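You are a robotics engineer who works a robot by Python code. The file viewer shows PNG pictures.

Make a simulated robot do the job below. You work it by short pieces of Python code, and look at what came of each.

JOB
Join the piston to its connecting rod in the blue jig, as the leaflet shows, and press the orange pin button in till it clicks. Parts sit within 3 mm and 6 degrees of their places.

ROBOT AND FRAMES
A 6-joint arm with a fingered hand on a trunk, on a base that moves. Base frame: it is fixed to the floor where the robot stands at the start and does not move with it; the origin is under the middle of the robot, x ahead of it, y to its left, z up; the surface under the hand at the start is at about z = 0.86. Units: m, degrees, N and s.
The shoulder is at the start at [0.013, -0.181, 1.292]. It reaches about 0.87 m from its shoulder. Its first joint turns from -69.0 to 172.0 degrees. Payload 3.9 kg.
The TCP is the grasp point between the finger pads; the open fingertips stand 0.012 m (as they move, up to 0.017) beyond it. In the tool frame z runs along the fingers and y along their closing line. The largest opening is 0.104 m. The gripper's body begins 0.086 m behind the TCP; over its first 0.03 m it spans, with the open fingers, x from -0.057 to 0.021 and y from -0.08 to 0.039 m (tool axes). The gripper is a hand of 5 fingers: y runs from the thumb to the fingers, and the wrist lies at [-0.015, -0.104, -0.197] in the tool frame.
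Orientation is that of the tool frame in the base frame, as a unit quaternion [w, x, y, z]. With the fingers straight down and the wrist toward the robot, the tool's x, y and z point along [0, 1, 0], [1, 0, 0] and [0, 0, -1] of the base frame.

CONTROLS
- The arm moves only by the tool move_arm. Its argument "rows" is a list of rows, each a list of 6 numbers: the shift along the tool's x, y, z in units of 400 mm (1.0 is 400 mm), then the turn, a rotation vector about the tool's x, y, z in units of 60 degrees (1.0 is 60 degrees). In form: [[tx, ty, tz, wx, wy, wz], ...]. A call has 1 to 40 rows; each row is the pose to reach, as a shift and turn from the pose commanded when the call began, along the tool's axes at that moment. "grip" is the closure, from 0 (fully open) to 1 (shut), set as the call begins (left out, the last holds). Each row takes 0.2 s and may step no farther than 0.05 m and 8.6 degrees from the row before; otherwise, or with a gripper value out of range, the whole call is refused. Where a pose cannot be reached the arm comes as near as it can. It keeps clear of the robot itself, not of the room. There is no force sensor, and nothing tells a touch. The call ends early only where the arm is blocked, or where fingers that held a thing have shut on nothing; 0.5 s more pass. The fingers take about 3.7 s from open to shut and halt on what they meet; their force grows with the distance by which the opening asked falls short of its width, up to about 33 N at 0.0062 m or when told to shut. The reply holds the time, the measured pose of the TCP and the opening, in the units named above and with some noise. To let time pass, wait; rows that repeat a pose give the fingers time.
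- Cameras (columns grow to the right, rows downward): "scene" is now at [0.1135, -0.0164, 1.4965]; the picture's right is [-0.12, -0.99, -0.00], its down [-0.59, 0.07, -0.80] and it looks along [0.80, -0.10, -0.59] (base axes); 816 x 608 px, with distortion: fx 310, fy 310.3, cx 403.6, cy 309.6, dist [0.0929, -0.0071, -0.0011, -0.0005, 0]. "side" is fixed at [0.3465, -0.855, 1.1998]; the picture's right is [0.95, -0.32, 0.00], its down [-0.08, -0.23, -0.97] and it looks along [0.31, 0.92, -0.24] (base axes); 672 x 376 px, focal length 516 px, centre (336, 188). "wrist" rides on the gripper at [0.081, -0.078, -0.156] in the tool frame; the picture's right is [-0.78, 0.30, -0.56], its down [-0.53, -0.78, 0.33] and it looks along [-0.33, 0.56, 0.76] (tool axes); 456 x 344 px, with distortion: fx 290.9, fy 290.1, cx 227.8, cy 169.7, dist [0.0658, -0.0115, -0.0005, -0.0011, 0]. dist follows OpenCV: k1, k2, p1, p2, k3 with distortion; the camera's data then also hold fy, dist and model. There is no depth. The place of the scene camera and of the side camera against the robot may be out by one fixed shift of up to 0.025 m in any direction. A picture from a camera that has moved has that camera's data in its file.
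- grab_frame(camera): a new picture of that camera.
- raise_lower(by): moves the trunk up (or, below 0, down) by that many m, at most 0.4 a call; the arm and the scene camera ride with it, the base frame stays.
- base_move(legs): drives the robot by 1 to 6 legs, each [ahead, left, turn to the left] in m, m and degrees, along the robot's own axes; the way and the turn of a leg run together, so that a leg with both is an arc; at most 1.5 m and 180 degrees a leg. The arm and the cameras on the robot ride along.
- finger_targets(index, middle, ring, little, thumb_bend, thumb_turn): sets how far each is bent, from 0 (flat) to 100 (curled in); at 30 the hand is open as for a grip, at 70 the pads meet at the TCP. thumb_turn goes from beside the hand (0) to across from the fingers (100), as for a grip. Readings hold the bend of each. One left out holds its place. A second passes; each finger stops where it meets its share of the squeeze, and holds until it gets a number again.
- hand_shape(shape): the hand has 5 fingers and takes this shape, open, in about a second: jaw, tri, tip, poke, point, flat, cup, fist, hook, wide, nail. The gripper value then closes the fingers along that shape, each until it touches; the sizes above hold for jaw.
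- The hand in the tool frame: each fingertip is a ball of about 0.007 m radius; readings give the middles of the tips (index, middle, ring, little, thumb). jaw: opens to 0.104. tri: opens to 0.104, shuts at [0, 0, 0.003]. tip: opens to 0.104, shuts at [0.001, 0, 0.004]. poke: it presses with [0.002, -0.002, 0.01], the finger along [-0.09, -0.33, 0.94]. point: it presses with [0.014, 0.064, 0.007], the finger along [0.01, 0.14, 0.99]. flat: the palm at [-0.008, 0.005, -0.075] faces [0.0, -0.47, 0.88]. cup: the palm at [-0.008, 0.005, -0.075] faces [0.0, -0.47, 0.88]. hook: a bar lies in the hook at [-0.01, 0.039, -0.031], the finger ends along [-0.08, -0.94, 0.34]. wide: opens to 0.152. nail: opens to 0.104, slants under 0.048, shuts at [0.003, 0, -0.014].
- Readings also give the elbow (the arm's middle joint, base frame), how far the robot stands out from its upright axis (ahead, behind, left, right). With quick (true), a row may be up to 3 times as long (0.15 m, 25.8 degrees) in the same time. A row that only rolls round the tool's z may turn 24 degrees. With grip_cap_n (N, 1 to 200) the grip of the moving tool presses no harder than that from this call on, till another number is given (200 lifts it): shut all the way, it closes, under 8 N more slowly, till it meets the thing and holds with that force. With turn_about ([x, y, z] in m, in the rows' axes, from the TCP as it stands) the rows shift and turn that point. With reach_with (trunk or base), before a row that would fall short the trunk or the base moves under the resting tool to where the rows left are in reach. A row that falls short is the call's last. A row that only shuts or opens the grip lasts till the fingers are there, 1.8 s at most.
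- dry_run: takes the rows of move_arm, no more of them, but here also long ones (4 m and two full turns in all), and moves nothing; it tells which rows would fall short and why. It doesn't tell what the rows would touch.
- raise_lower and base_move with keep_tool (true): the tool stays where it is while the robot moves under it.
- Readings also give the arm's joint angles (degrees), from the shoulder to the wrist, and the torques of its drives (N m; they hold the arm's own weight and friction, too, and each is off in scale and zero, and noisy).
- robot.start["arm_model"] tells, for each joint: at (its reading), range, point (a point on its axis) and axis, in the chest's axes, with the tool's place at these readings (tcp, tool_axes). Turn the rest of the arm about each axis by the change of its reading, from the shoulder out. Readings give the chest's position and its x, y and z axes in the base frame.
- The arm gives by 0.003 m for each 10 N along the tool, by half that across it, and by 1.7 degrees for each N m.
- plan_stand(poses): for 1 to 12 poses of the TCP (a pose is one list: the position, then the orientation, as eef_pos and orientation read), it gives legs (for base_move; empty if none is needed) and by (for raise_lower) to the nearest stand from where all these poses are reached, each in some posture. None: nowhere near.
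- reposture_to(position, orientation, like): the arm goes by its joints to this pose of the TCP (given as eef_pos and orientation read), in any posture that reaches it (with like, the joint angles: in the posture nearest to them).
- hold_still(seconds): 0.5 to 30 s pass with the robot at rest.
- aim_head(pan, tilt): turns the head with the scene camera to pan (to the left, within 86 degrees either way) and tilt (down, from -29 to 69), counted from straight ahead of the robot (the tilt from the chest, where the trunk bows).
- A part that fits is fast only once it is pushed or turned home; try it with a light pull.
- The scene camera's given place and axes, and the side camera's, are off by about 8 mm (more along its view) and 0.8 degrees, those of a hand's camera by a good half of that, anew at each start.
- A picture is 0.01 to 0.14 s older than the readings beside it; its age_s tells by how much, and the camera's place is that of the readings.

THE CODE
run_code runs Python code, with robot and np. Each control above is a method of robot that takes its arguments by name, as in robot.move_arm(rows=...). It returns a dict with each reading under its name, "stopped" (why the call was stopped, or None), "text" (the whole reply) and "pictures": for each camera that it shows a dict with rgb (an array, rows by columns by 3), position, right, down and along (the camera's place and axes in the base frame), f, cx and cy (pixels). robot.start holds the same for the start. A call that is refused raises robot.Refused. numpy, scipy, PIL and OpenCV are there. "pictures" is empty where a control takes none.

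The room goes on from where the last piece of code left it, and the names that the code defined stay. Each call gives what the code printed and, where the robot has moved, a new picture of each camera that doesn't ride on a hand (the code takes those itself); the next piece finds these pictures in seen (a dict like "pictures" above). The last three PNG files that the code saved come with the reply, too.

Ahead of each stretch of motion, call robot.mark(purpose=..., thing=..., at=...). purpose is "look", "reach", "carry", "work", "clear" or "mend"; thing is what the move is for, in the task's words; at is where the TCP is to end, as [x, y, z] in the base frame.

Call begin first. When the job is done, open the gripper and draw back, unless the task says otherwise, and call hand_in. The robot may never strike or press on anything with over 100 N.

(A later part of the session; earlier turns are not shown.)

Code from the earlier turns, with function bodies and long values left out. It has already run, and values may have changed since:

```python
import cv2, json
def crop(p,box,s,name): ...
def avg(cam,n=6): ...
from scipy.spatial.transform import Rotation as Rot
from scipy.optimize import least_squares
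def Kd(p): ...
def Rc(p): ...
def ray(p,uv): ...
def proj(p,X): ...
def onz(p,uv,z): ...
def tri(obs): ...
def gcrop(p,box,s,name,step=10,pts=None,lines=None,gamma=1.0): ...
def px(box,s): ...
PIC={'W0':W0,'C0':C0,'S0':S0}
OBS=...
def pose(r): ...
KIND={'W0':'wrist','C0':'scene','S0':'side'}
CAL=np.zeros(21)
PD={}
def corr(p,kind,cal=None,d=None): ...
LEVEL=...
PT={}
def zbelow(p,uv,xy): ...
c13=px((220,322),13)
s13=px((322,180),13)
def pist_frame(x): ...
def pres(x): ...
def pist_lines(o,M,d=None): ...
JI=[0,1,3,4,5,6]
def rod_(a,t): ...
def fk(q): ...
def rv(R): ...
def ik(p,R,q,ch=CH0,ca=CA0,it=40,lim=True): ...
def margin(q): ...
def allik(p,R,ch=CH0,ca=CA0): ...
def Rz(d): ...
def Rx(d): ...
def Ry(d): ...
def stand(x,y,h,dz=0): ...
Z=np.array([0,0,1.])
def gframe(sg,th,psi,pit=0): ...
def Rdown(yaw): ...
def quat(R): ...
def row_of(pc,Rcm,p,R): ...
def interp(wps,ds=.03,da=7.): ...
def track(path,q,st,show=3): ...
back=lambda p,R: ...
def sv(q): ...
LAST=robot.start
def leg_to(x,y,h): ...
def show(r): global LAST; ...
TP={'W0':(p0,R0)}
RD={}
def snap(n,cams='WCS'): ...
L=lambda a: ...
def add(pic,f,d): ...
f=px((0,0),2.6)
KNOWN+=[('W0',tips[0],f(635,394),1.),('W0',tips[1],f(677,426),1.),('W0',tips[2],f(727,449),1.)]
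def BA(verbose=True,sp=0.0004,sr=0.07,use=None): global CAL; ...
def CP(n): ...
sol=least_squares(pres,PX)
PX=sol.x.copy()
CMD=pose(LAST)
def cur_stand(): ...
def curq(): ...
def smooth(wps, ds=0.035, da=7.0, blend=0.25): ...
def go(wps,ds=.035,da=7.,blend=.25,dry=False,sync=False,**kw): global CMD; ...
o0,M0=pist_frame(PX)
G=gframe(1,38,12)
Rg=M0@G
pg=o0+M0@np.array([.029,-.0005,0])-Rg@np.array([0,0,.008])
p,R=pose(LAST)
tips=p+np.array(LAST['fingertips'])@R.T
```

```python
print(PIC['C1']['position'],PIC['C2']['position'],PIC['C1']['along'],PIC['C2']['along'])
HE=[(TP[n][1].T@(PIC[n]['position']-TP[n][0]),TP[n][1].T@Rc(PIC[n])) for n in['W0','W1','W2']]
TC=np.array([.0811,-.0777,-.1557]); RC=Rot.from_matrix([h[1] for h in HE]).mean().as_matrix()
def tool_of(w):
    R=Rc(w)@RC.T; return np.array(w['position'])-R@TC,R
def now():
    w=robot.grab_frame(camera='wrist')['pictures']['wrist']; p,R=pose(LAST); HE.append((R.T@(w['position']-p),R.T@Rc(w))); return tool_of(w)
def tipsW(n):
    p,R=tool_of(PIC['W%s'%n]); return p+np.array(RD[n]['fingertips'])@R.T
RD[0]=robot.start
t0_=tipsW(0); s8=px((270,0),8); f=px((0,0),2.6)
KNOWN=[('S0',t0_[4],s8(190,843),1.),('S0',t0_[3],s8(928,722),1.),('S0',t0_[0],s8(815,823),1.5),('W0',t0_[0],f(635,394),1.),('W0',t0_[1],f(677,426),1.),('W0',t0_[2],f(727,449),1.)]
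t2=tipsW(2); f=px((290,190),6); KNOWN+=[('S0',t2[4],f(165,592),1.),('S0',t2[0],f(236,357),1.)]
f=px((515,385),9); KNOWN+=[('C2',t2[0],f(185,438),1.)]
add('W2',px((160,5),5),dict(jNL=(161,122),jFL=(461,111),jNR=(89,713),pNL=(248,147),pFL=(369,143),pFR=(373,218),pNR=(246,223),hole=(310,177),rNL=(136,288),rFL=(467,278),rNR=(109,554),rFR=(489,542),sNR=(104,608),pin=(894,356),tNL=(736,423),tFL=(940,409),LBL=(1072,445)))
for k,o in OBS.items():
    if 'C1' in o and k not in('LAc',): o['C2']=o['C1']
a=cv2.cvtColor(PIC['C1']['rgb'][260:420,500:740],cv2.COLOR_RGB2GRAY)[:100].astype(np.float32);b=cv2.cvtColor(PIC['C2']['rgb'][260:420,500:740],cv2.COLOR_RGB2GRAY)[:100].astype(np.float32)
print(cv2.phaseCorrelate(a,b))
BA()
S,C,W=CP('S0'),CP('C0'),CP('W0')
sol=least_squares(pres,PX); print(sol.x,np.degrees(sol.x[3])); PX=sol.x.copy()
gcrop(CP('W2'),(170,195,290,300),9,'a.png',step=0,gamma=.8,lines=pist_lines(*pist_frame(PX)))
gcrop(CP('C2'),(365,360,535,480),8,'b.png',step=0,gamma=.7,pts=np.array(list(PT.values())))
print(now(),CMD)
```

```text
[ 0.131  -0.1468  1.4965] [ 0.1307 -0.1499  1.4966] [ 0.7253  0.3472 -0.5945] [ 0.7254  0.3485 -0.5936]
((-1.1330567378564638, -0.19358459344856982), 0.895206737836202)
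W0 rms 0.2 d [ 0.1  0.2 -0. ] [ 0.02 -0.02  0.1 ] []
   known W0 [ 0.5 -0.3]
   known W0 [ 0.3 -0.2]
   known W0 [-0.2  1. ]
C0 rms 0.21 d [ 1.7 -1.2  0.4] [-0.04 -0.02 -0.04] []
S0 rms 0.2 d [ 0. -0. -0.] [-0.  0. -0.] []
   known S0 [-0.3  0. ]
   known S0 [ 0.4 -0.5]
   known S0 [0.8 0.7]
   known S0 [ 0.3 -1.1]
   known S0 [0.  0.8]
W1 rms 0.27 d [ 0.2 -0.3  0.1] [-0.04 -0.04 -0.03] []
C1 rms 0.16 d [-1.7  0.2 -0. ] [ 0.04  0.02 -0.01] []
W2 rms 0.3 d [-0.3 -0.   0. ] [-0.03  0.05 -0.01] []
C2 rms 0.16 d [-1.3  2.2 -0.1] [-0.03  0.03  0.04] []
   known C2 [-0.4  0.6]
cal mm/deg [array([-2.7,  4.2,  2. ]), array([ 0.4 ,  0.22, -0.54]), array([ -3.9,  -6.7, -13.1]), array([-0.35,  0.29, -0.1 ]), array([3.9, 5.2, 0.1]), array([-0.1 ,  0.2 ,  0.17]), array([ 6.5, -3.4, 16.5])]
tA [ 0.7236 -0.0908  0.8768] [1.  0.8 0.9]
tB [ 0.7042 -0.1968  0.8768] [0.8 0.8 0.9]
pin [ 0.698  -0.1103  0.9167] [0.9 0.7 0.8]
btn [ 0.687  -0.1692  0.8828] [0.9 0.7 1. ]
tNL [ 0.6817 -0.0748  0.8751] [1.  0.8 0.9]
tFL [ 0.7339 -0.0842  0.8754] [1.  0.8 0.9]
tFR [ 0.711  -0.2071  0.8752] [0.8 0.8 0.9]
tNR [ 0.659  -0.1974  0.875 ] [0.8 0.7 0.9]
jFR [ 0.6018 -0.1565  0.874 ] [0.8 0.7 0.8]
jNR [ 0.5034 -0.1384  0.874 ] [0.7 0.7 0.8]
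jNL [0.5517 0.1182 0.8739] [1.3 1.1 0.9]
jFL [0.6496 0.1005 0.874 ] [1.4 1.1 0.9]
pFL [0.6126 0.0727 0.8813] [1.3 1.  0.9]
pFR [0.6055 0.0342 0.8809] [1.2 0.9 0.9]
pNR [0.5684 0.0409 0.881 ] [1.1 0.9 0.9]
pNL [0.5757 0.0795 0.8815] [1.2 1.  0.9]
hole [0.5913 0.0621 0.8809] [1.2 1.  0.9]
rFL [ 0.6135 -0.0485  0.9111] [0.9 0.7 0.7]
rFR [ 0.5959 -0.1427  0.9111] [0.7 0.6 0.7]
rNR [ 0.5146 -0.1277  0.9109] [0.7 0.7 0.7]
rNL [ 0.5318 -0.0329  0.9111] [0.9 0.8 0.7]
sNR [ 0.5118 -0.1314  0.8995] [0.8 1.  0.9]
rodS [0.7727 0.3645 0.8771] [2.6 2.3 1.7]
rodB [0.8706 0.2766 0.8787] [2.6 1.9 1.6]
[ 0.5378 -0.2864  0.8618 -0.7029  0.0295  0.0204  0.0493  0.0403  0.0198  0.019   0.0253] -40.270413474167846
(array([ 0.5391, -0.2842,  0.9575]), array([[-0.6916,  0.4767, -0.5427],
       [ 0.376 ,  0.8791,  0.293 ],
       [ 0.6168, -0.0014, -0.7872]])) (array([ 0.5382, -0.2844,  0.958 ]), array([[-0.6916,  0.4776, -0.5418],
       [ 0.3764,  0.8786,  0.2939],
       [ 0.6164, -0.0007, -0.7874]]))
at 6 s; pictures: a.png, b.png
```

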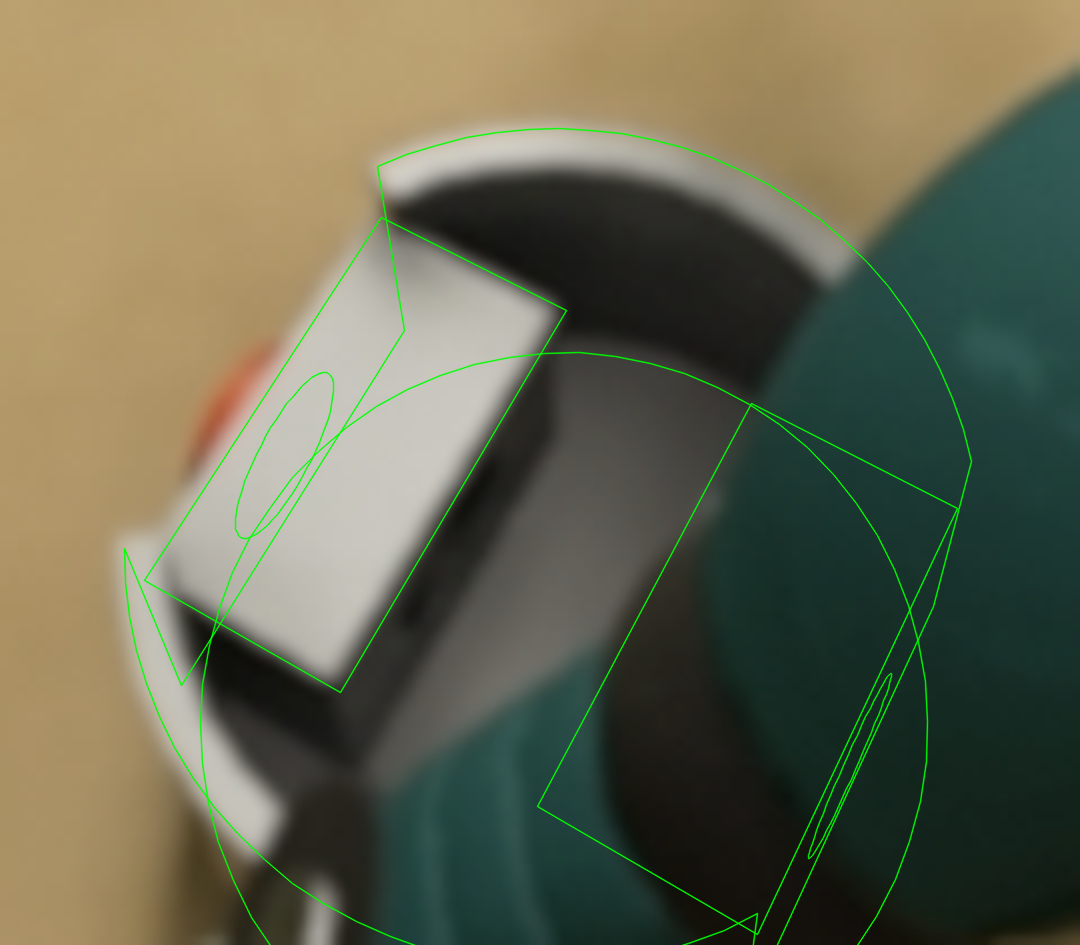

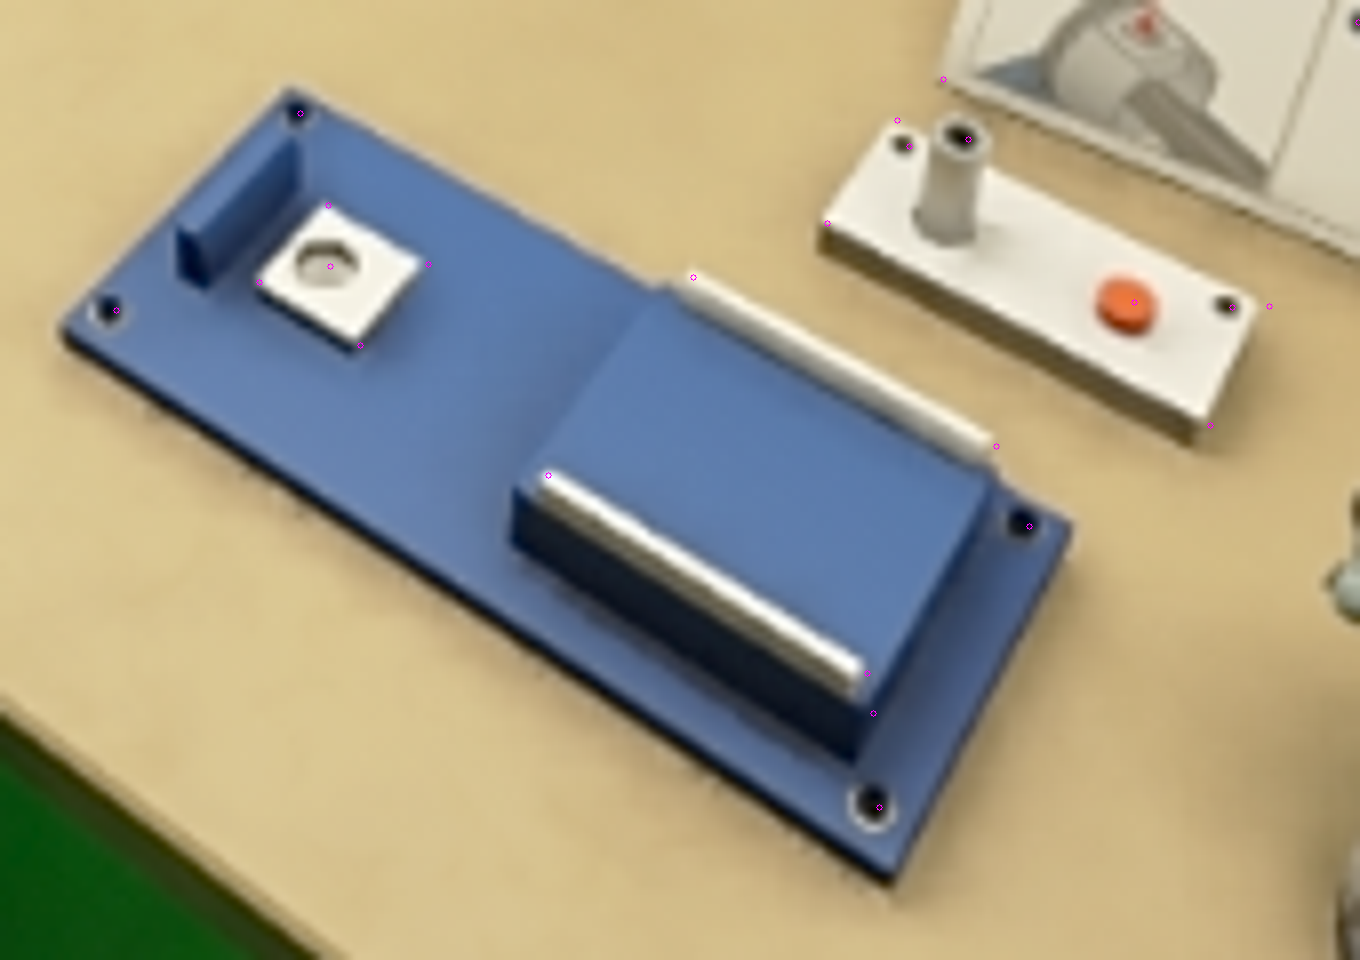

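```python
for k,o in OBS.items(): o.pop('C2',None)
add('C2',px((365,360),8),dict(jFL=(296,111),jNL=(109,308),jFR=(1021,521),jNR=(872,804),pFL=(326,203),pFR=(425,264),pNR=(355,343),pNL=(255,279),hole=(327,264),tA=(902,144),tB=(1226,305),pin=(959,136),btn=(1128,300),tNL=(820,221),tFR=(1260,302),tNR=(1199,422),rFL=(689,271),rFR=(992,445),rNL=(544,474),rNR=(860,669)))
BA(False); S,C,W=CP('S0'),CP('C0'),CP('W0'); PX=least_squares(pres,PX).x
o0,M0=pist_frame(PX); o0=o0+np.array([-.0006,.0005,0]); print(o0,PT['hole'])
Rg=M0@G; pg=o0+M0@np.array([.029,-.0005,0])-Rg@np.array([0,0,.007])
CMD=now()
robot.mark(purpose='reach',thing='piston',at=L(pg))
go([(pg+Z*.03,Rg),(pg,Rg)],ds=.02,grip=.12)
snap(3)
r=robot.move_arm(rows=[[0]*6],grip=1.0,grip_cap_n=30); show(r); print(r['fingertips'])
snap(4)
print(now()[0],pg)
gcrop(CP('W3'),(100,100,340,344),4,'a.png',step=0,gamma=.8,lines=pist_lines(o0,M0))
gcrop(CP('W4'),(100,100,340,344),4,'b.png',step=0,gamma=.8,lines=pist_lines(o0,M0))
gcrop(CP('C4'),(505,410,635,525),9,'c.png',step=0,gamma=.7,lines=pist_lines(o0,M0))
```

```text
[ 0.5372 -0.2857  0.8618] [0.5913 0.0621 0.881 ]
{'stopped': None, 'time_s': 8.3, 'eef_pos': [0.5402, -0.2907, 0.8977], 'orientation': [-0.316, 0.233, 0.916, 0.079], 'finger_gap': 0.0922, 'bend': [35.0, 35.0, 95.0, 96.0, 35.0, 98.0], 'joint angles': [3.4, 54.2, 0.0, 88.6, 102.6, -75.5, -22.8], 'joint torques': [8.44, 14.06, -1.16, 4.33, 0.44, 0.36, 0.04], 'robot x, y, heading': [0.0262, -0.1908, 32.4], 'chest position': [0.0065, -0.2109, 1.2922]}
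err mm [-0.4 -3.3  1.4] deg [-0.11  0.1  -0.23]
{'stopped': None, 'time_s': 10.5, 'eef_pos': [0.5405, -0.2908, 0.8977], 'orientation': [-0.314, 0.228, 0.918, 0.079], 'finger_gap': 0.058, 'bend': [44.0, 45.0, 100.0, 100.0, 51.0, 99.0], 'joint angles': [3.6, 54.1, 0.0, 88.5, 102.5, -75.8, -23.3], 'joint torques': [9.19, 13.93, -0.9, 3.43, 0.36, 0.35, 0.01], 'robot x, y, heading': [0.0262, -0.1908, 32.4], 'chest position': [0.0066, -0.211, 1.2922]}
[[0.0093, 0.0405, 0.0038], [-0.009, 0.0395, 0.004], [-0.0248, -0.0057, -0.063], [-0.0359, -0.0071, -0.0688], [-0.0002, -0.0406, 0.0034]]
[ 0.5406 -0.2897  0.8981] [ 0.5406 -0.2874  0.8963]
at 10 s; pictures: scene, side, a.png, b.png, c.png
```

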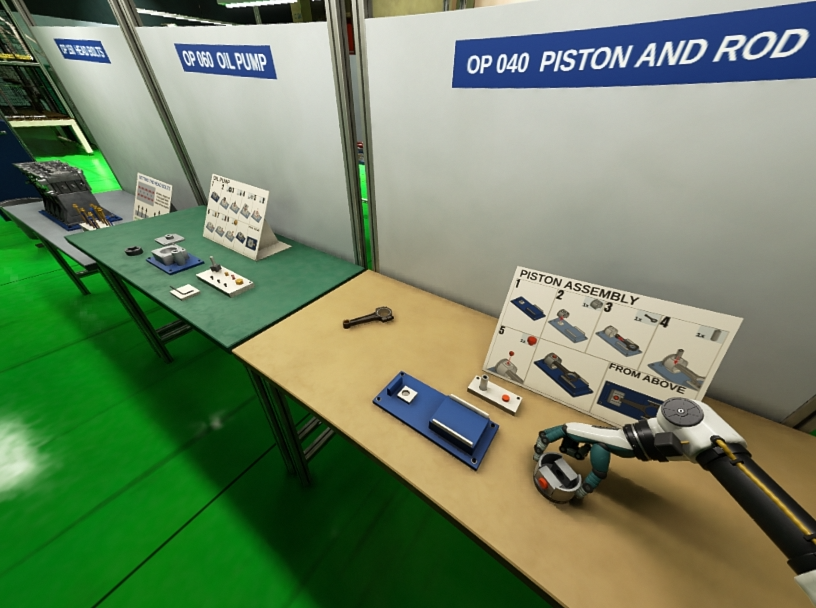

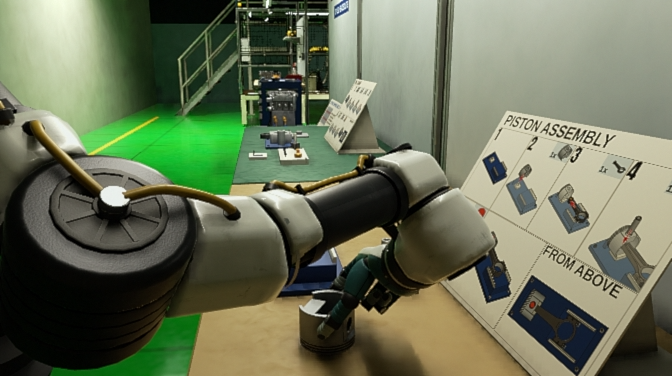

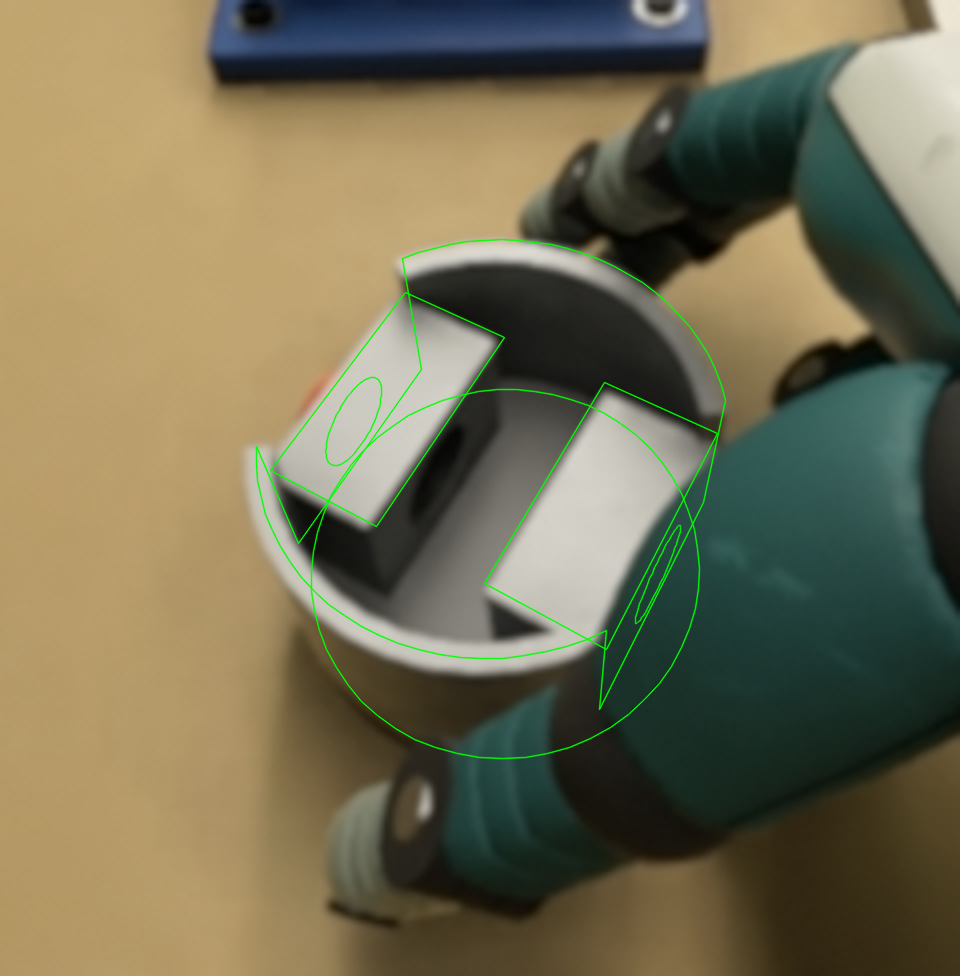

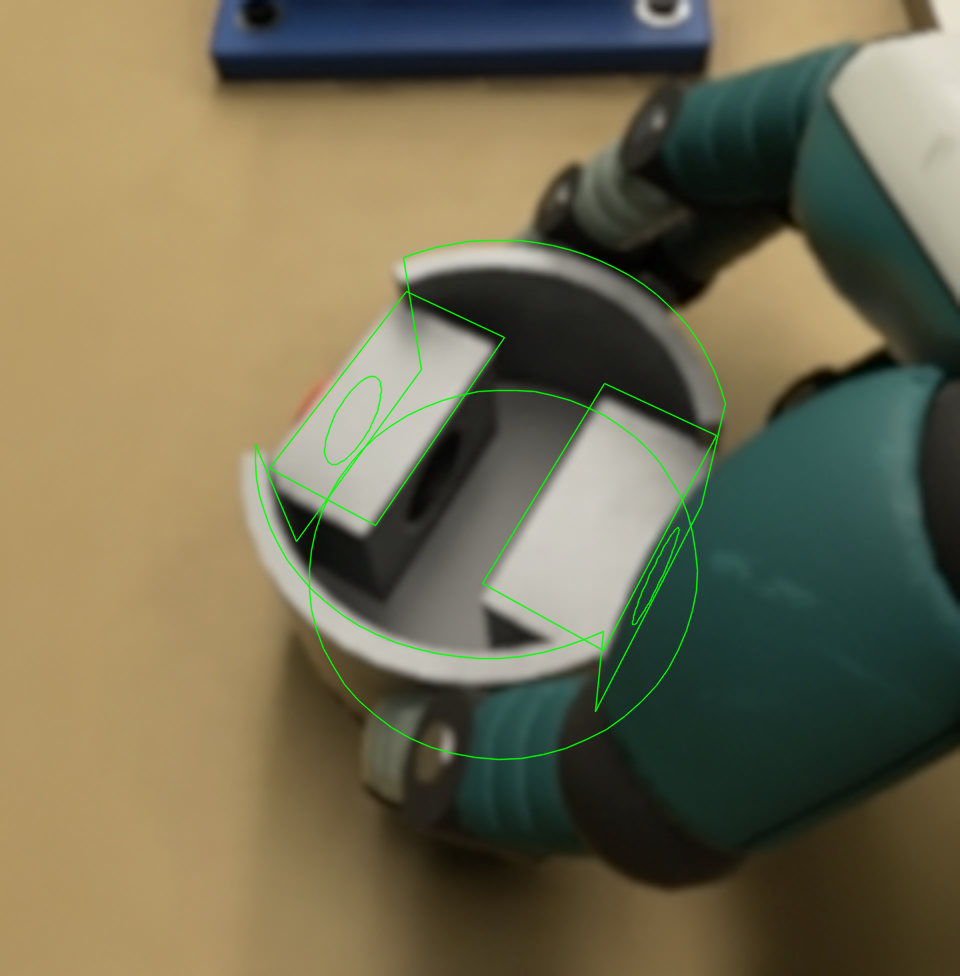

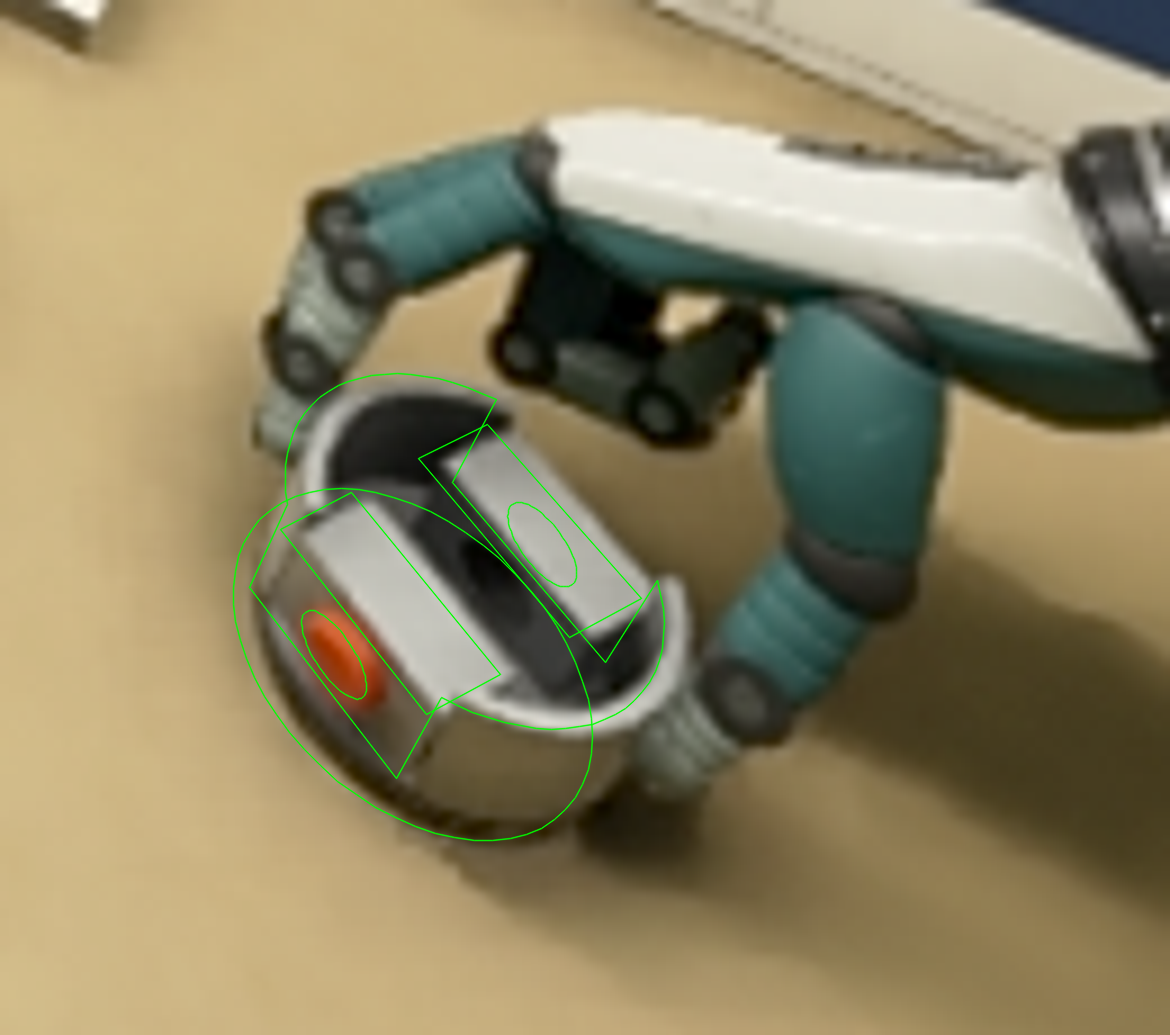

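```python
from scipy.ndimage import map_coordinates, gaussian_filter
def gray(p): return p['rgb'].astype(float)@[.2,.3,.5]
def edges(p,Lc,w,img=None,pol=0,thr=3):
    q=proj(p,Lc); t=np.gradient(q,axis=0); t/=np.linalg.norm(t,axis=1)[:,None]; n=np.c_[-t[:,1],t[:,0]]
    img=gray(p) if img is None else img
    s=np.arange(-w-1,w+1.01,.1); P=q[:,None]+s[None,:,None]*n[:,None]
    v=map_coordinates(img,[P[...,1],P[...,0]],order=3,mode='nearest'); d=(v[:,10:]-v[:,:-10]); ss=s[5:-5]
    if pol==0: pol=np.sign(d[np.arange(len(d)),np.abs(d).argmax(1)].sum())
    d=d*pol; i=d.argmax(1); m=d.max(1)
    wgt=np.clip(d-.6*m[:,None],0,None)*(np.abs(ss[None]-ss[i][:,None])<2.)
    off=(wgt*ss).sum(1)/np.maximum(wgt.sum(1),1e-9)
    H_,W_=img.shape
    ok=(m>thr)&(i>1)&(i<len(ss)-2)&(q[:,0]>2)&(q[:,1]>2)&(q[:,0]<W_-3)&(q[:,1]<H_-3)
    return q+off[:,None]*n,n,ok
def efit(model,x0,prior,ws=(4,3,2,2),rep=True):
    # model(x)-> list of (pic, pts, bright_offset(3D pts on the bright side) or None, img or None)
    x=np.array(x0,float); x0=x.copy(); prior=np.array(prior,float)
    for w in ws:
        E=[]
        for p,Lc,B,img in model(x):
            pol=0
            if B is not None:
                q=proj(p,Lc); t=np.gradient(q,axis=0); n=np.c_[-t[:,1],t[:,0]]; pol=np.sign(((proj(p,Lc+B*.001)-q)*n).sum())
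            E.append(edges(p,Lc,w,img,pol))
        def res(x): return np.concatenate([(((proj(m[0],m[1])-e)*n).sum(1)*ok)/.5 for m,(e,n,ok) in zip(model(x),E)]+[(x-x0)/prior])
        s=least_squares(res,x,loss='cauchy',f_scale=1.5 if w<3.5 else 4,x_scale=np.minimum(prior,.01)); x=s.x
    if rep:
        print('edge res',[(int(ok.sum()),float(np.round(np.median(((proj(m[0],m[1])-e)*n).sum(1)[ok]),2)) if ok.any() else None) for m,(e,n,ok) in zip(model(x),E)])
        print('sd',np.sqrt(np.diag(np.linalg.inv(s.jac.T@s.jac))))
    return x
def seg(a,b,n=10,m=.12): t=np.linspace(m,1-m,n)[:,None]; return np.array(a)*(1-t)+np.array(b)*t
def arc(a,r,t0,t1,n=20):
    t=np.radians(np.linspace(t0,t1,n)); d=np.c_[0*t,np.sin(t),np.cos(t)]; return d*r+[a,0,0],d
eA,eB,eC=np.eye(3)
def pcurves(d):
    R,Ri,F,H,Hb,hb,Gp,Hf=d; out=[]
    for t0,t1 in[(-50,25),(135,230)]:
        P,D=arc(H,R,t0,t1); out.append((P,-D))
    for t0,t1 in[(-45,40),(150,215)]:
        P,D=arc(H,Ri,t0,t1); out.append((P,D))
    out+=[(seg([Hb,-F,hb],[Hb,-F,.009],5),eB),(seg([Hb,-Gp/2,hb],[Hb,-Gp/2,-hb]),-eB),(seg([Hb,Gp/2,hb],[Hb,Gp/2,-hb]),eB)]
    for sb in(1,-1):
        for sc in(1,-1): out.append((seg([Hb,sb*Gp/2,sc*hb],[Hb,sb*(F-.009),sc*hb],5,.2),-sc*eC))
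    out+=[(seg([Hf,-Gp/2,hb],[Hf,-Gp/2,-hb]),eB),(seg([Hf,-Gp/2,hb],[Hb-.012,-Gp/2,hb],5),eB)]
    return out
def pmodel(p,o,M,d): return [(p,o+P@M.T,B@M.T,None) for P,B in pcurves(d)]
def E(w): return cv2.Rodrigues(np.array(w,float))[0]
W3=CP('W3');W2=CP('W2');W4=CP('W4')
d0=[.036,.0325,.0296,.0494,.0403,.019,.0195,.008]
def mod(x):
    M=E([0,0,x[2]])@M0; o=o0+[x[0],x[1],0]; d=x[3:11]
    m2=pmodel(W2,o+[x[11],x[12],0],M,d)
    sd_=[(S,o+P@M.T,B@M.T,None) for P,B in [(lambda P,D:(P,-D))(*arc(d[3],d[0],135,225)),(lambda P,D:(P,D))(*arc(d[3],d[1],-45,35)),(seg([d[4],-d[6]/2,d[5]],[d[4],-d[6]/2,-.01]),-eB),(seg([d[4],d[6]/2,d[5]],[d[4],d[6]/2,-.005]),eB),(seg([d[4],d[6]/2,d[5]],[d[4],.025,d[5]]),-eC),(seg([d[4],-d[6]/2,d[5]],[d[4],-.025,d[5]]),-eC)]]
    return pmodel(W3,o,M,d)+[m2[i] for i in(0,4,5,9,10,11)]+sd_
x=efit(mod,np.r_[-.001,-.001,0,d0,0,0],np.r_[.003,.003,.05,[.002]*7,.005,.0005,.0005])
print(x); PDIM=x[3:11].copy(); M0b=E([0,0,x[2]])@M0; o0b=o0+[x[0],x[1],0]
gcrop(W3,(140,140,300,290),6,'a.png',step=0,gamma=.8,lines=[m[1] for m in pmodel(W3,o0b,M0b,PDIM)])
def fit_piston(p,o,M,name=None,box=(140,140,300,290),pr=(.003,.05),extra=None):
    c=np.array([.04,0,0])
    def om(x): Mx=E(x[3:])@M; return o+M@c+x[:3]-Mx@c,Mx
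    x=efit(lambda x:pmodel(p,*om(x),PDIM)+(extra(*om(x)) if extra else []),np.zeros(6),[pr[0]]*3+[pr[1]]*3); print('shift mm',(x[:3]*1e3).round(2),'deg',np.degrees(x[3:]).round(2))
    if name: gcrop(p,box,6,name,step=0,gamma=.7,lines=[m[1] for m in pmodel(p,*om(x),PDIM)])
    return om(x)
fit_piston(W3,o0b,M0b)
o4,M4=fit_piston(W4,o0b+[-.001,-.0015,0],M0b,'b.png')
p,R=tool_of(PIC['W4']); INH=(R.T@(o4-p),R.T@M4); print(INH)
```

```text
edge res [(18, 0.3), (20, 0.02), (20, -0.08), (20, 0.1), (4, -0.05), (10, -0.05), (10, -0.12), (5, -0.02), (5, -0.03), (5, -0.09), (5, 0.09), (10, 0.07), (5, 0.92), (19, -0.09), (4, 0.17), (10, 0.14), (5, -0.15), (5, -0.36), (10, -0.19), (20, -0.25), (20, -0.3), (10, 0.95), (10, 0.37), (10, 0.17), (10, -0.23)]
sd [0.0001 0.0001 0.0034 0.0001 0.0001 0.0002 0.0002 0.0002 0.0001 0.0001 0.0005 0.0001 0.0001]
[-0.0008 -0.0018 -0.0112  0.0364  0.0323  0.0305  0.0504  0.0416  0.0195  0.0204  0.014   0.0011  0.0006]
edge res [(18, 0.23), (20, -0.05), (20, -0.11), (20, 0.03), (4, 0.11), (10, 0.06), (10, -0.03), (5, -0.11), (5, -0.08), (5, -0.16), (5, -0.03), (10, 0.15), (5, 0.77)]
sd [0.0001 0.0003 0.0004 0.005  0.0057 0.0039]
shift mm [-0.04 -0.02  0.11] deg [ 0.03 -0.02  0.19]
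edge res [(19, 0.1), (20, -0.11), (20, -0.08), (20, 0.05), (4, 0.12), (10, 0.06), (10, -0.05), (5, -0.15), (5, -0.14), (5, -0.14), (5, -0.03), (10, 0.15), (5, 0.78)]
sd [0.     0.0002 0.0004 0.005  0.0058 0.0039]
shift mm [0.52 0.37 0.19] deg [ 0.34 -0.19  0.55]
(array([-0.0184, -0.0009,  0.0314]), array([[ 0.611 , -0.7744, -0.1643],
       [-0.0071, -0.2128,  0.9771],
       [-0.7916, -0.5958, -0.1355]]))
at 10 s; pictures: a.png, b.png
```

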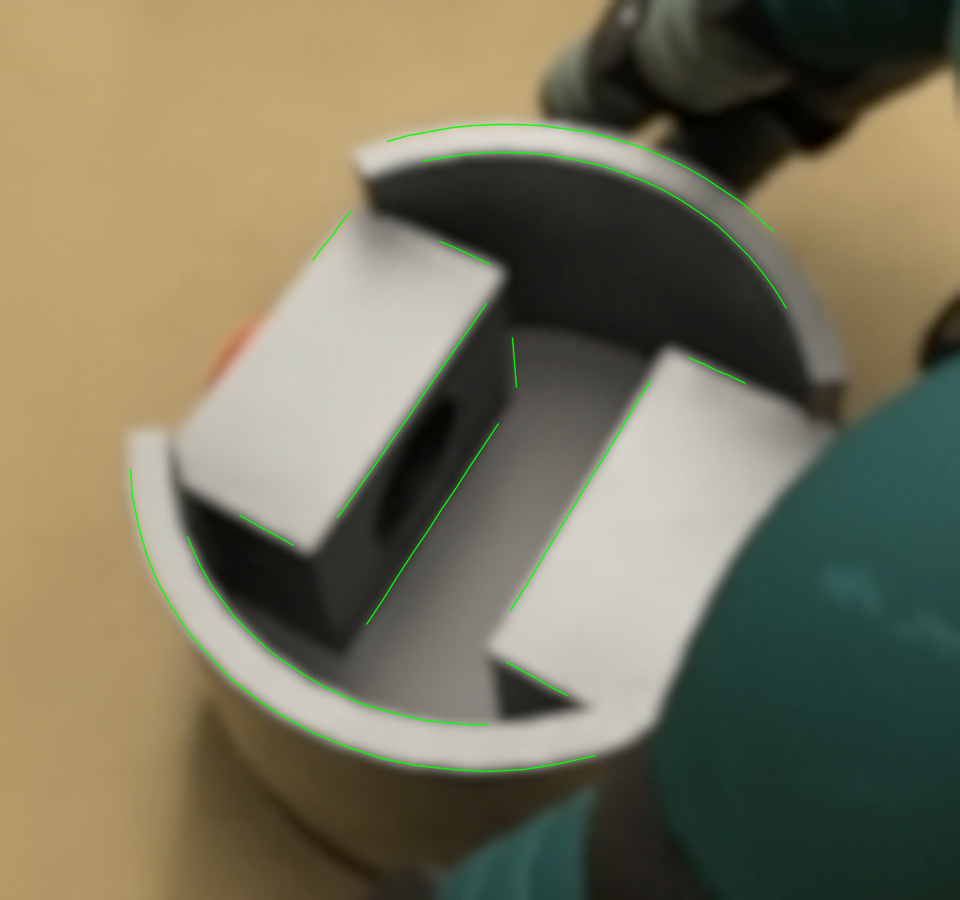

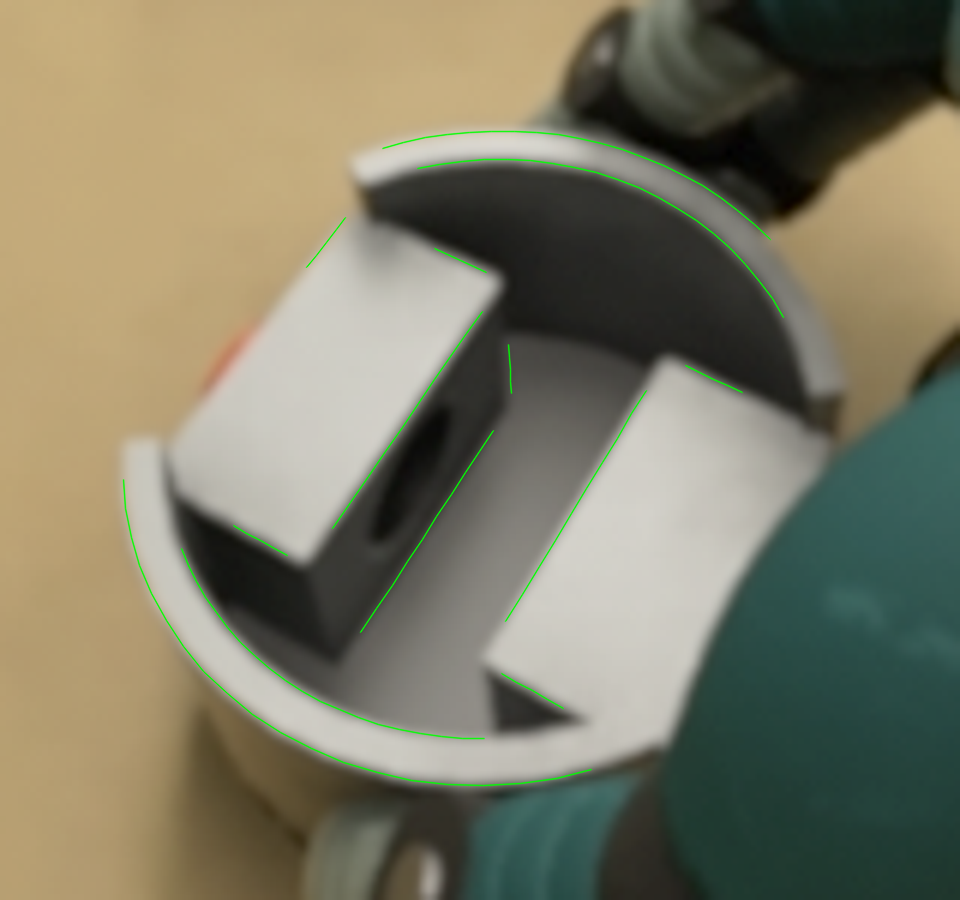

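```python
def onplane(p,uv,o,n):
    c,v=ray(p,uv); return c+v*np.dot(o-c,n)/np.dot(v,n)
f=px((140,140),6)
for q in[(416,470),(453,402),(381,539)]: print(M0b.T@(onplane(W3,f(*q),o0b-M0b[:,1]*PDIM[6]/2,M0b[:,1])-o0b))
u=(PT['jNL']+PT['jFL']-PT['jNR']-PT['jFR']);u[2]=0;u/=np.linalg.norm(u); nrm=np.cross(u,Z)
JM=np.array([nrm,u,Z]).T
def J(X): return (np.array(X)-PT['hole'])@JM*1e3
w1=px((0,150),6);w2=px((160,5),5);c2=px((365,360),8)
print('stop top near',J(tri([(CP('W1'),np.array(w1(170,218))),(CP('W2'),np.array(w2(227,70))),(CP('C2'),np.array(c2(195,236)))])[0]))
print('stop top far',J(tri([(CP('W1'),np.array(w1(466,157))),(CP('W2'),np.array(w2(389,63))),(CP('C2'),np.array(c2(301,141)))])[0]))
for k in['pFL','pFR','pNR','pNL','rFL','rFR','rNL','rNR','sNR','jNL','jFL','jNR','jFR']:print(k,J(PT[k]).round(1))
HP=.027; FF=.030
M1=np.array([-u,Z,np.cross(-u,Z)]).T
def piston_target(inh):
    o1=PT['hole']+Z*FF+u*HP; R=M1@inh[1].T; return o1-R@inh[0],R
pp,Rp=piston_target(INH)
wps=[(CMD[0]+Z*.11,CMD[1]),(pp+Z*.08,Rp),(pp+Z*.03,Rp)]
if go(wps,dry=True):
    robot.mark(purpose='carry',thing='piston',at=L(pp))
    r=go(wps); print(r['fingertips'])
    snap(5); p,R=now(); print((p-CMD[0])*1e3)
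    o5,M5=p+R@INH[0],R@INH[1]
    gcrop(CP('W5'),(0,60,340,344),3.5,'a.png',step=0,gamma=.7,pts=np.array(list(PT.values())),lines=[m[1] for m in pmodel(W3,o5,M5,PDIM)])
    gcrop(CP('C5'),(365,330,495,440),9,'b.png',step=0,gamma=.7)
```

```text
[ 0.0295 -0.0102 -0.0016]
[ 0.0321 -0.0102  0.0066]
[ 0.0263 -0.0102 -0.0094]
stop top near [-25.8628  31.6552  16.3997]
stop top far [25.7414 30.3426 16.6718]
pFL [18.9 14.5  0.4]
pFR [ 18.9 -24.7  -0. ]
pNR [-18.7 -24.9   0.1]
pNL [-18.7  14.4   0.6]
rFL [  42.1 -104.5   30.2]
rFR [  42.1 -200.4   30.2]
rNL [ -41.1 -104.2   30.2]
rNR [ -40.5 -200.4   29.9]
sNR [ -42.6 -204.6   18.6]
jNL [-49.3  48.1  -7. ]
jFL [50.1 48.6 -7. ]
jNR [ -49.7 -213.    -7. ]
jFR [  50.5 -212.6   -6.9]
0 [ 0.541 -0.287  0.913] [  4.  55.  90. 104. -76. -21.] dq 2.0  elb [ 0.31 -0.55  1.11] wr [ 0.61 -0.44  1.06]
3 [ 0.541 -0.281  1.003] [  3.  68.  99. 115. -72. -16.] dq 2.0  elb [ 0.33 -0.58  1.17] wr [ 0.61 -0.44  1.15]
6 [ 0.548 -0.232  1.005] [ 13.  56. 101. 104. -79. -27.] dq 4.0  elb [ 0.34 -0.54  1.12] wr [ 0.61 -0.38  1.15]
9 [ 0.555 -0.182  1.003] [ 20.  44. 101.  95. -86. -42.] dq 5.0  elb [ 0.35 -0.48  1.08] wr [ 0.62 -0.33  1.16]
12 [ 0.562 -0.132  1.001] [ 25.  34.  99.  87. -93. -59.] dq 6.0  elb [ 0.35 -0.42  1.05] wr [ 0.62 -0.28  1.16]
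15 [ 0.569 -0.081  1.   ] [ 30.  24.  96.  79. -98. -79.] dq 7.0  elb [ 0.35 -0.36  1.04] wr [ 0.62 -0.23  1.15]
18 [ 0.576 -0.031  0.998] [  35.   16.   91.   71. -102. -100.] dq 7.0  elb [ 0.35 -0.31  1.05] wr [ 0.63 -0.18  1.15]
21 [0.583 0.02  0.996] [  39.    8.   83.   63. -104. -123.] dq 8.0  elb [ 0.35 -0.26  1.06] wr [ 0.63 -0.14  1.15]
24 [0.588 0.054 0.962] [  41.    4.   73.   57. -101. -144.] dq 5.0  elb [ 0.35 -0.23  1.06] wr [ 0.63 -0.1   1.11]
25 [0.588 0.054 0.945] [  41.    4.   71.   56.  -99. -146.] dq 2.0  elb [ 0.35 -0.23  1.06] wr [ 0.63 -0.1   1.1 ]
26 every row is in reach
fingertips at the last pose, as now bent (base frame): [[0.549, 0.055, 0.929], [0.549, 0.066, 0.943], [0.573, 0.017, 1.005], [0.572, 0.02, 1.017], [0.625, 0.045, 0.954]]
{'stopped': None, 'time_s': 16.7, 'eef_pos': [0.5865, 0.0513, 0.9455], 'orientation': [0.403, -0.604, 0.657, 0.205], 'finger_gap': 0.0566, 'bend': [45.0, 46.0, 100.0, 100.0, 52.0, 100.0], 'joint angles': [39.8, 4.1, 0.0, 73.7, 57.1, -99.8, -145.5], 'joint torques': [19.08, 0.43, -0.93, 7.75, 0.67, 0.56, 0.0], 'robot x, y, heading': [0.0262, -0.1908, 32.4], 'chest position': [0.0059, -0.2091, 1.2918]}
err mm [-1.  -2.3  0.3] deg [ 0.21 -0.3   0.01]
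[[0.0086, 0.04, 0.0048], [-0.0085, 0.0394, 0.0038], [-0.0253, -0.0041, -0.0652], [-0.0366, -0.005, -0.0694], [-0.0002, -0.0406, 0.0034]]
[-0.0344 -2.7163  1.323 ]
at 17 s; pictures: scene, side, a.png, b.png
```

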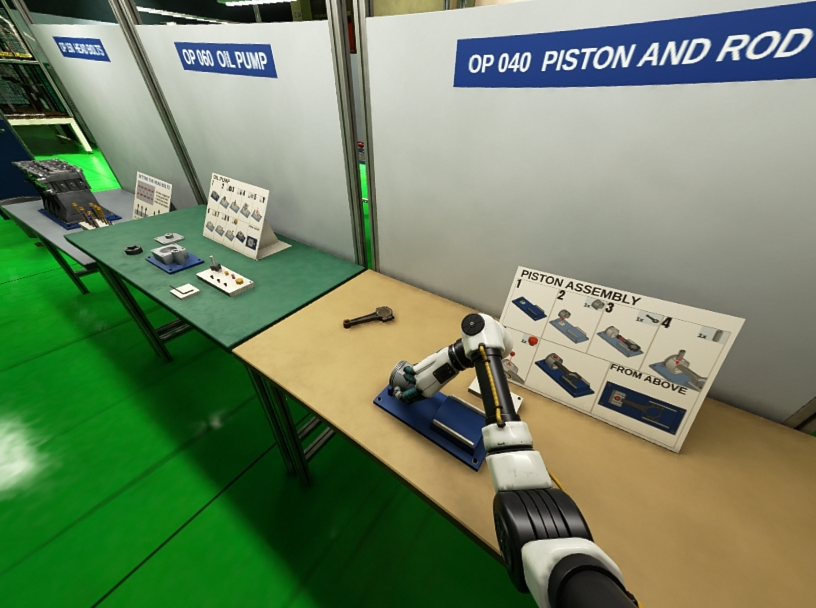

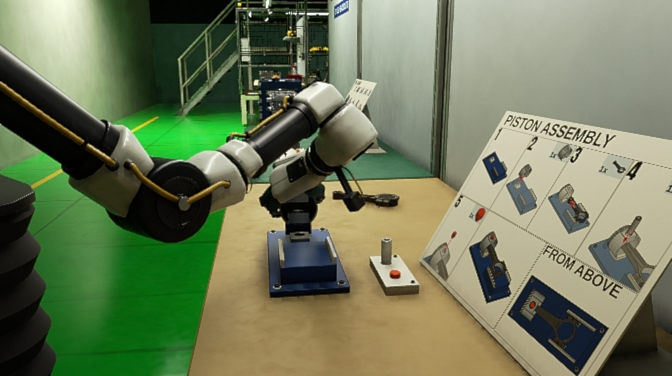

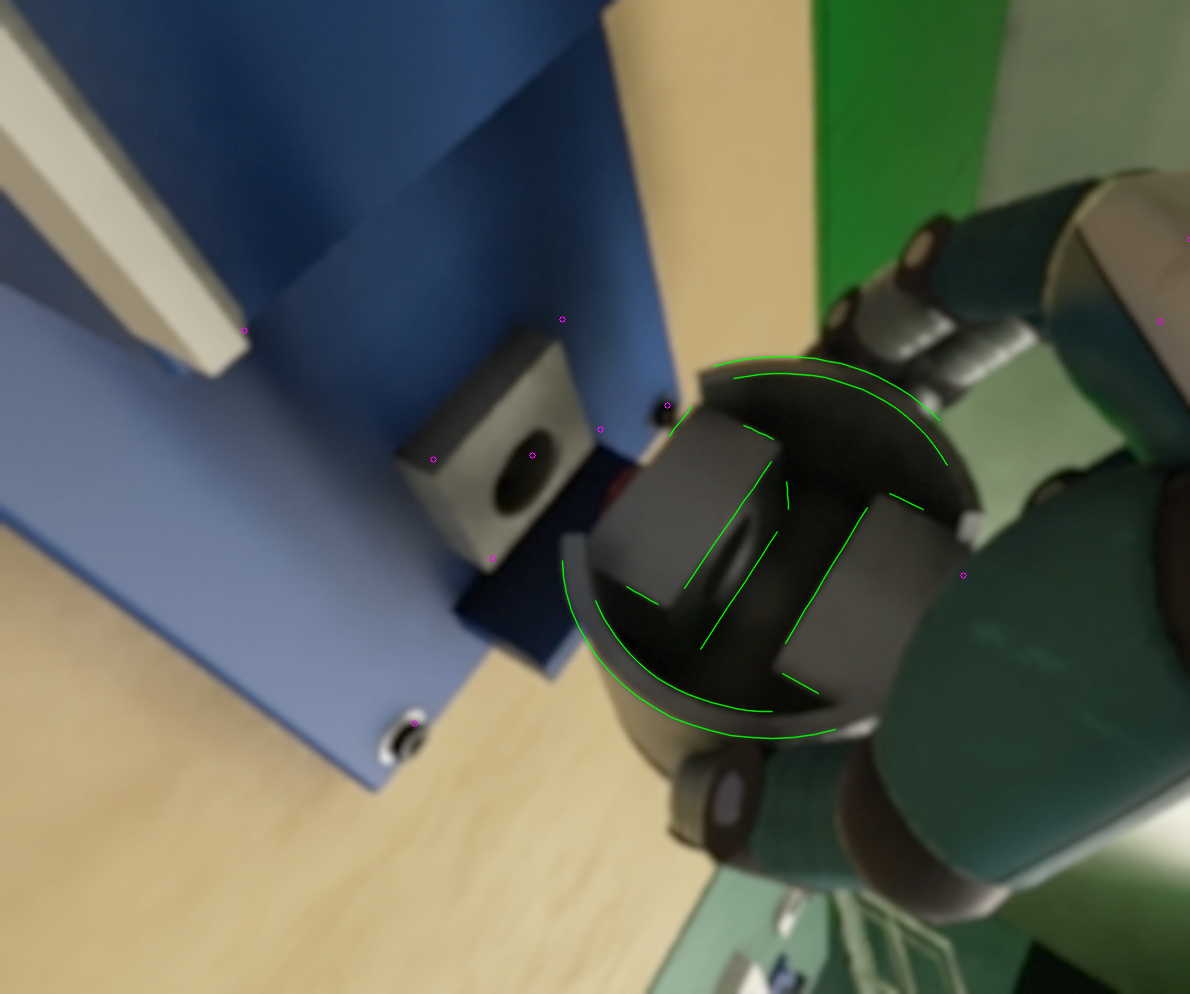

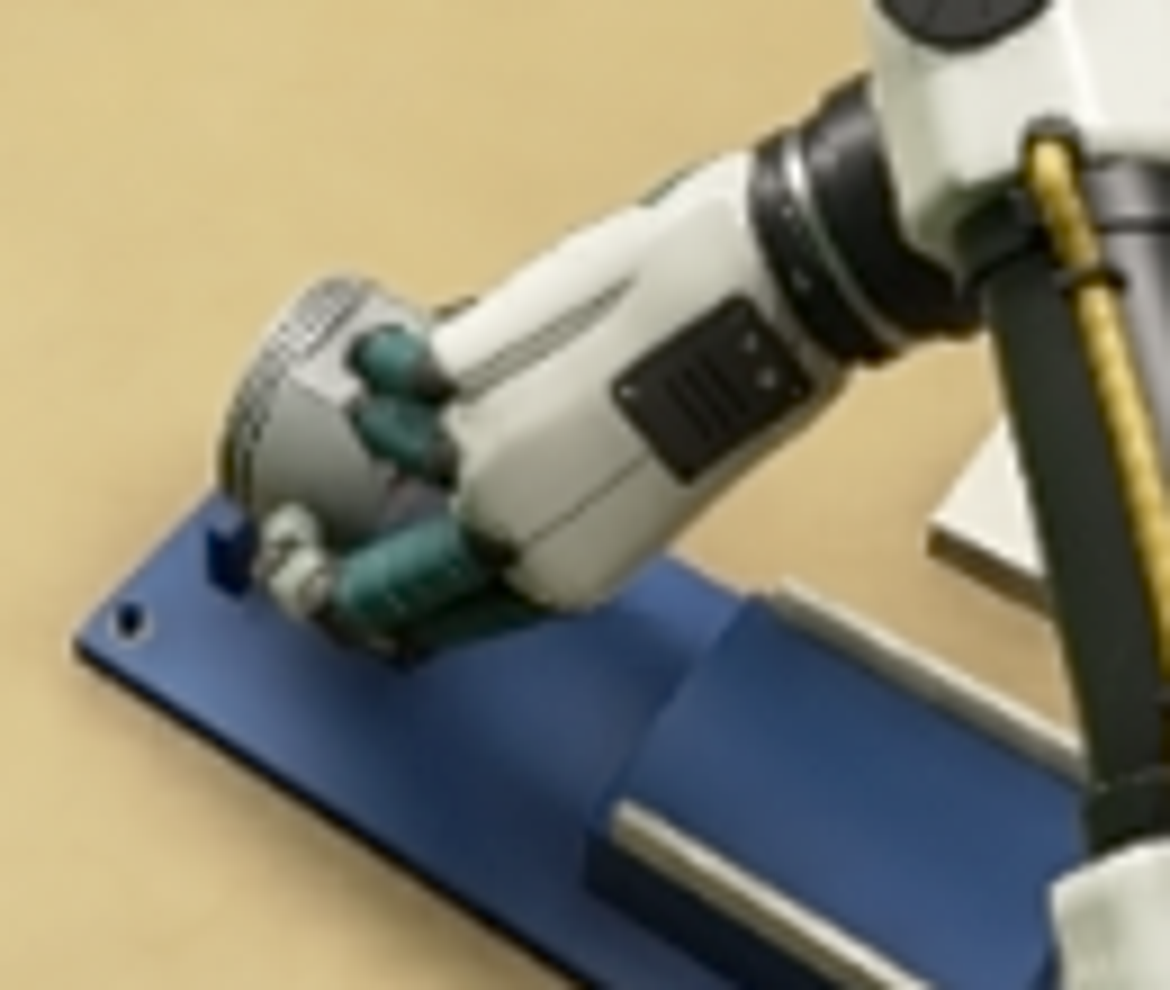

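```python
gcrop(CP('W5'),(40,130,220,300),7,'a.png',step=0,gamma=.6)
gcrop(CP('S5'),(255,170,345,260),12,'b.png',step=0,gamma=.45)
gcrop(CP('W3'),(130,0,400,135),5,'c.png',step=0,gamma=.7,pts=np.array(list(PT.values())))
```

```text
at 17 s; pictures: a.png, b.png, c.png
```

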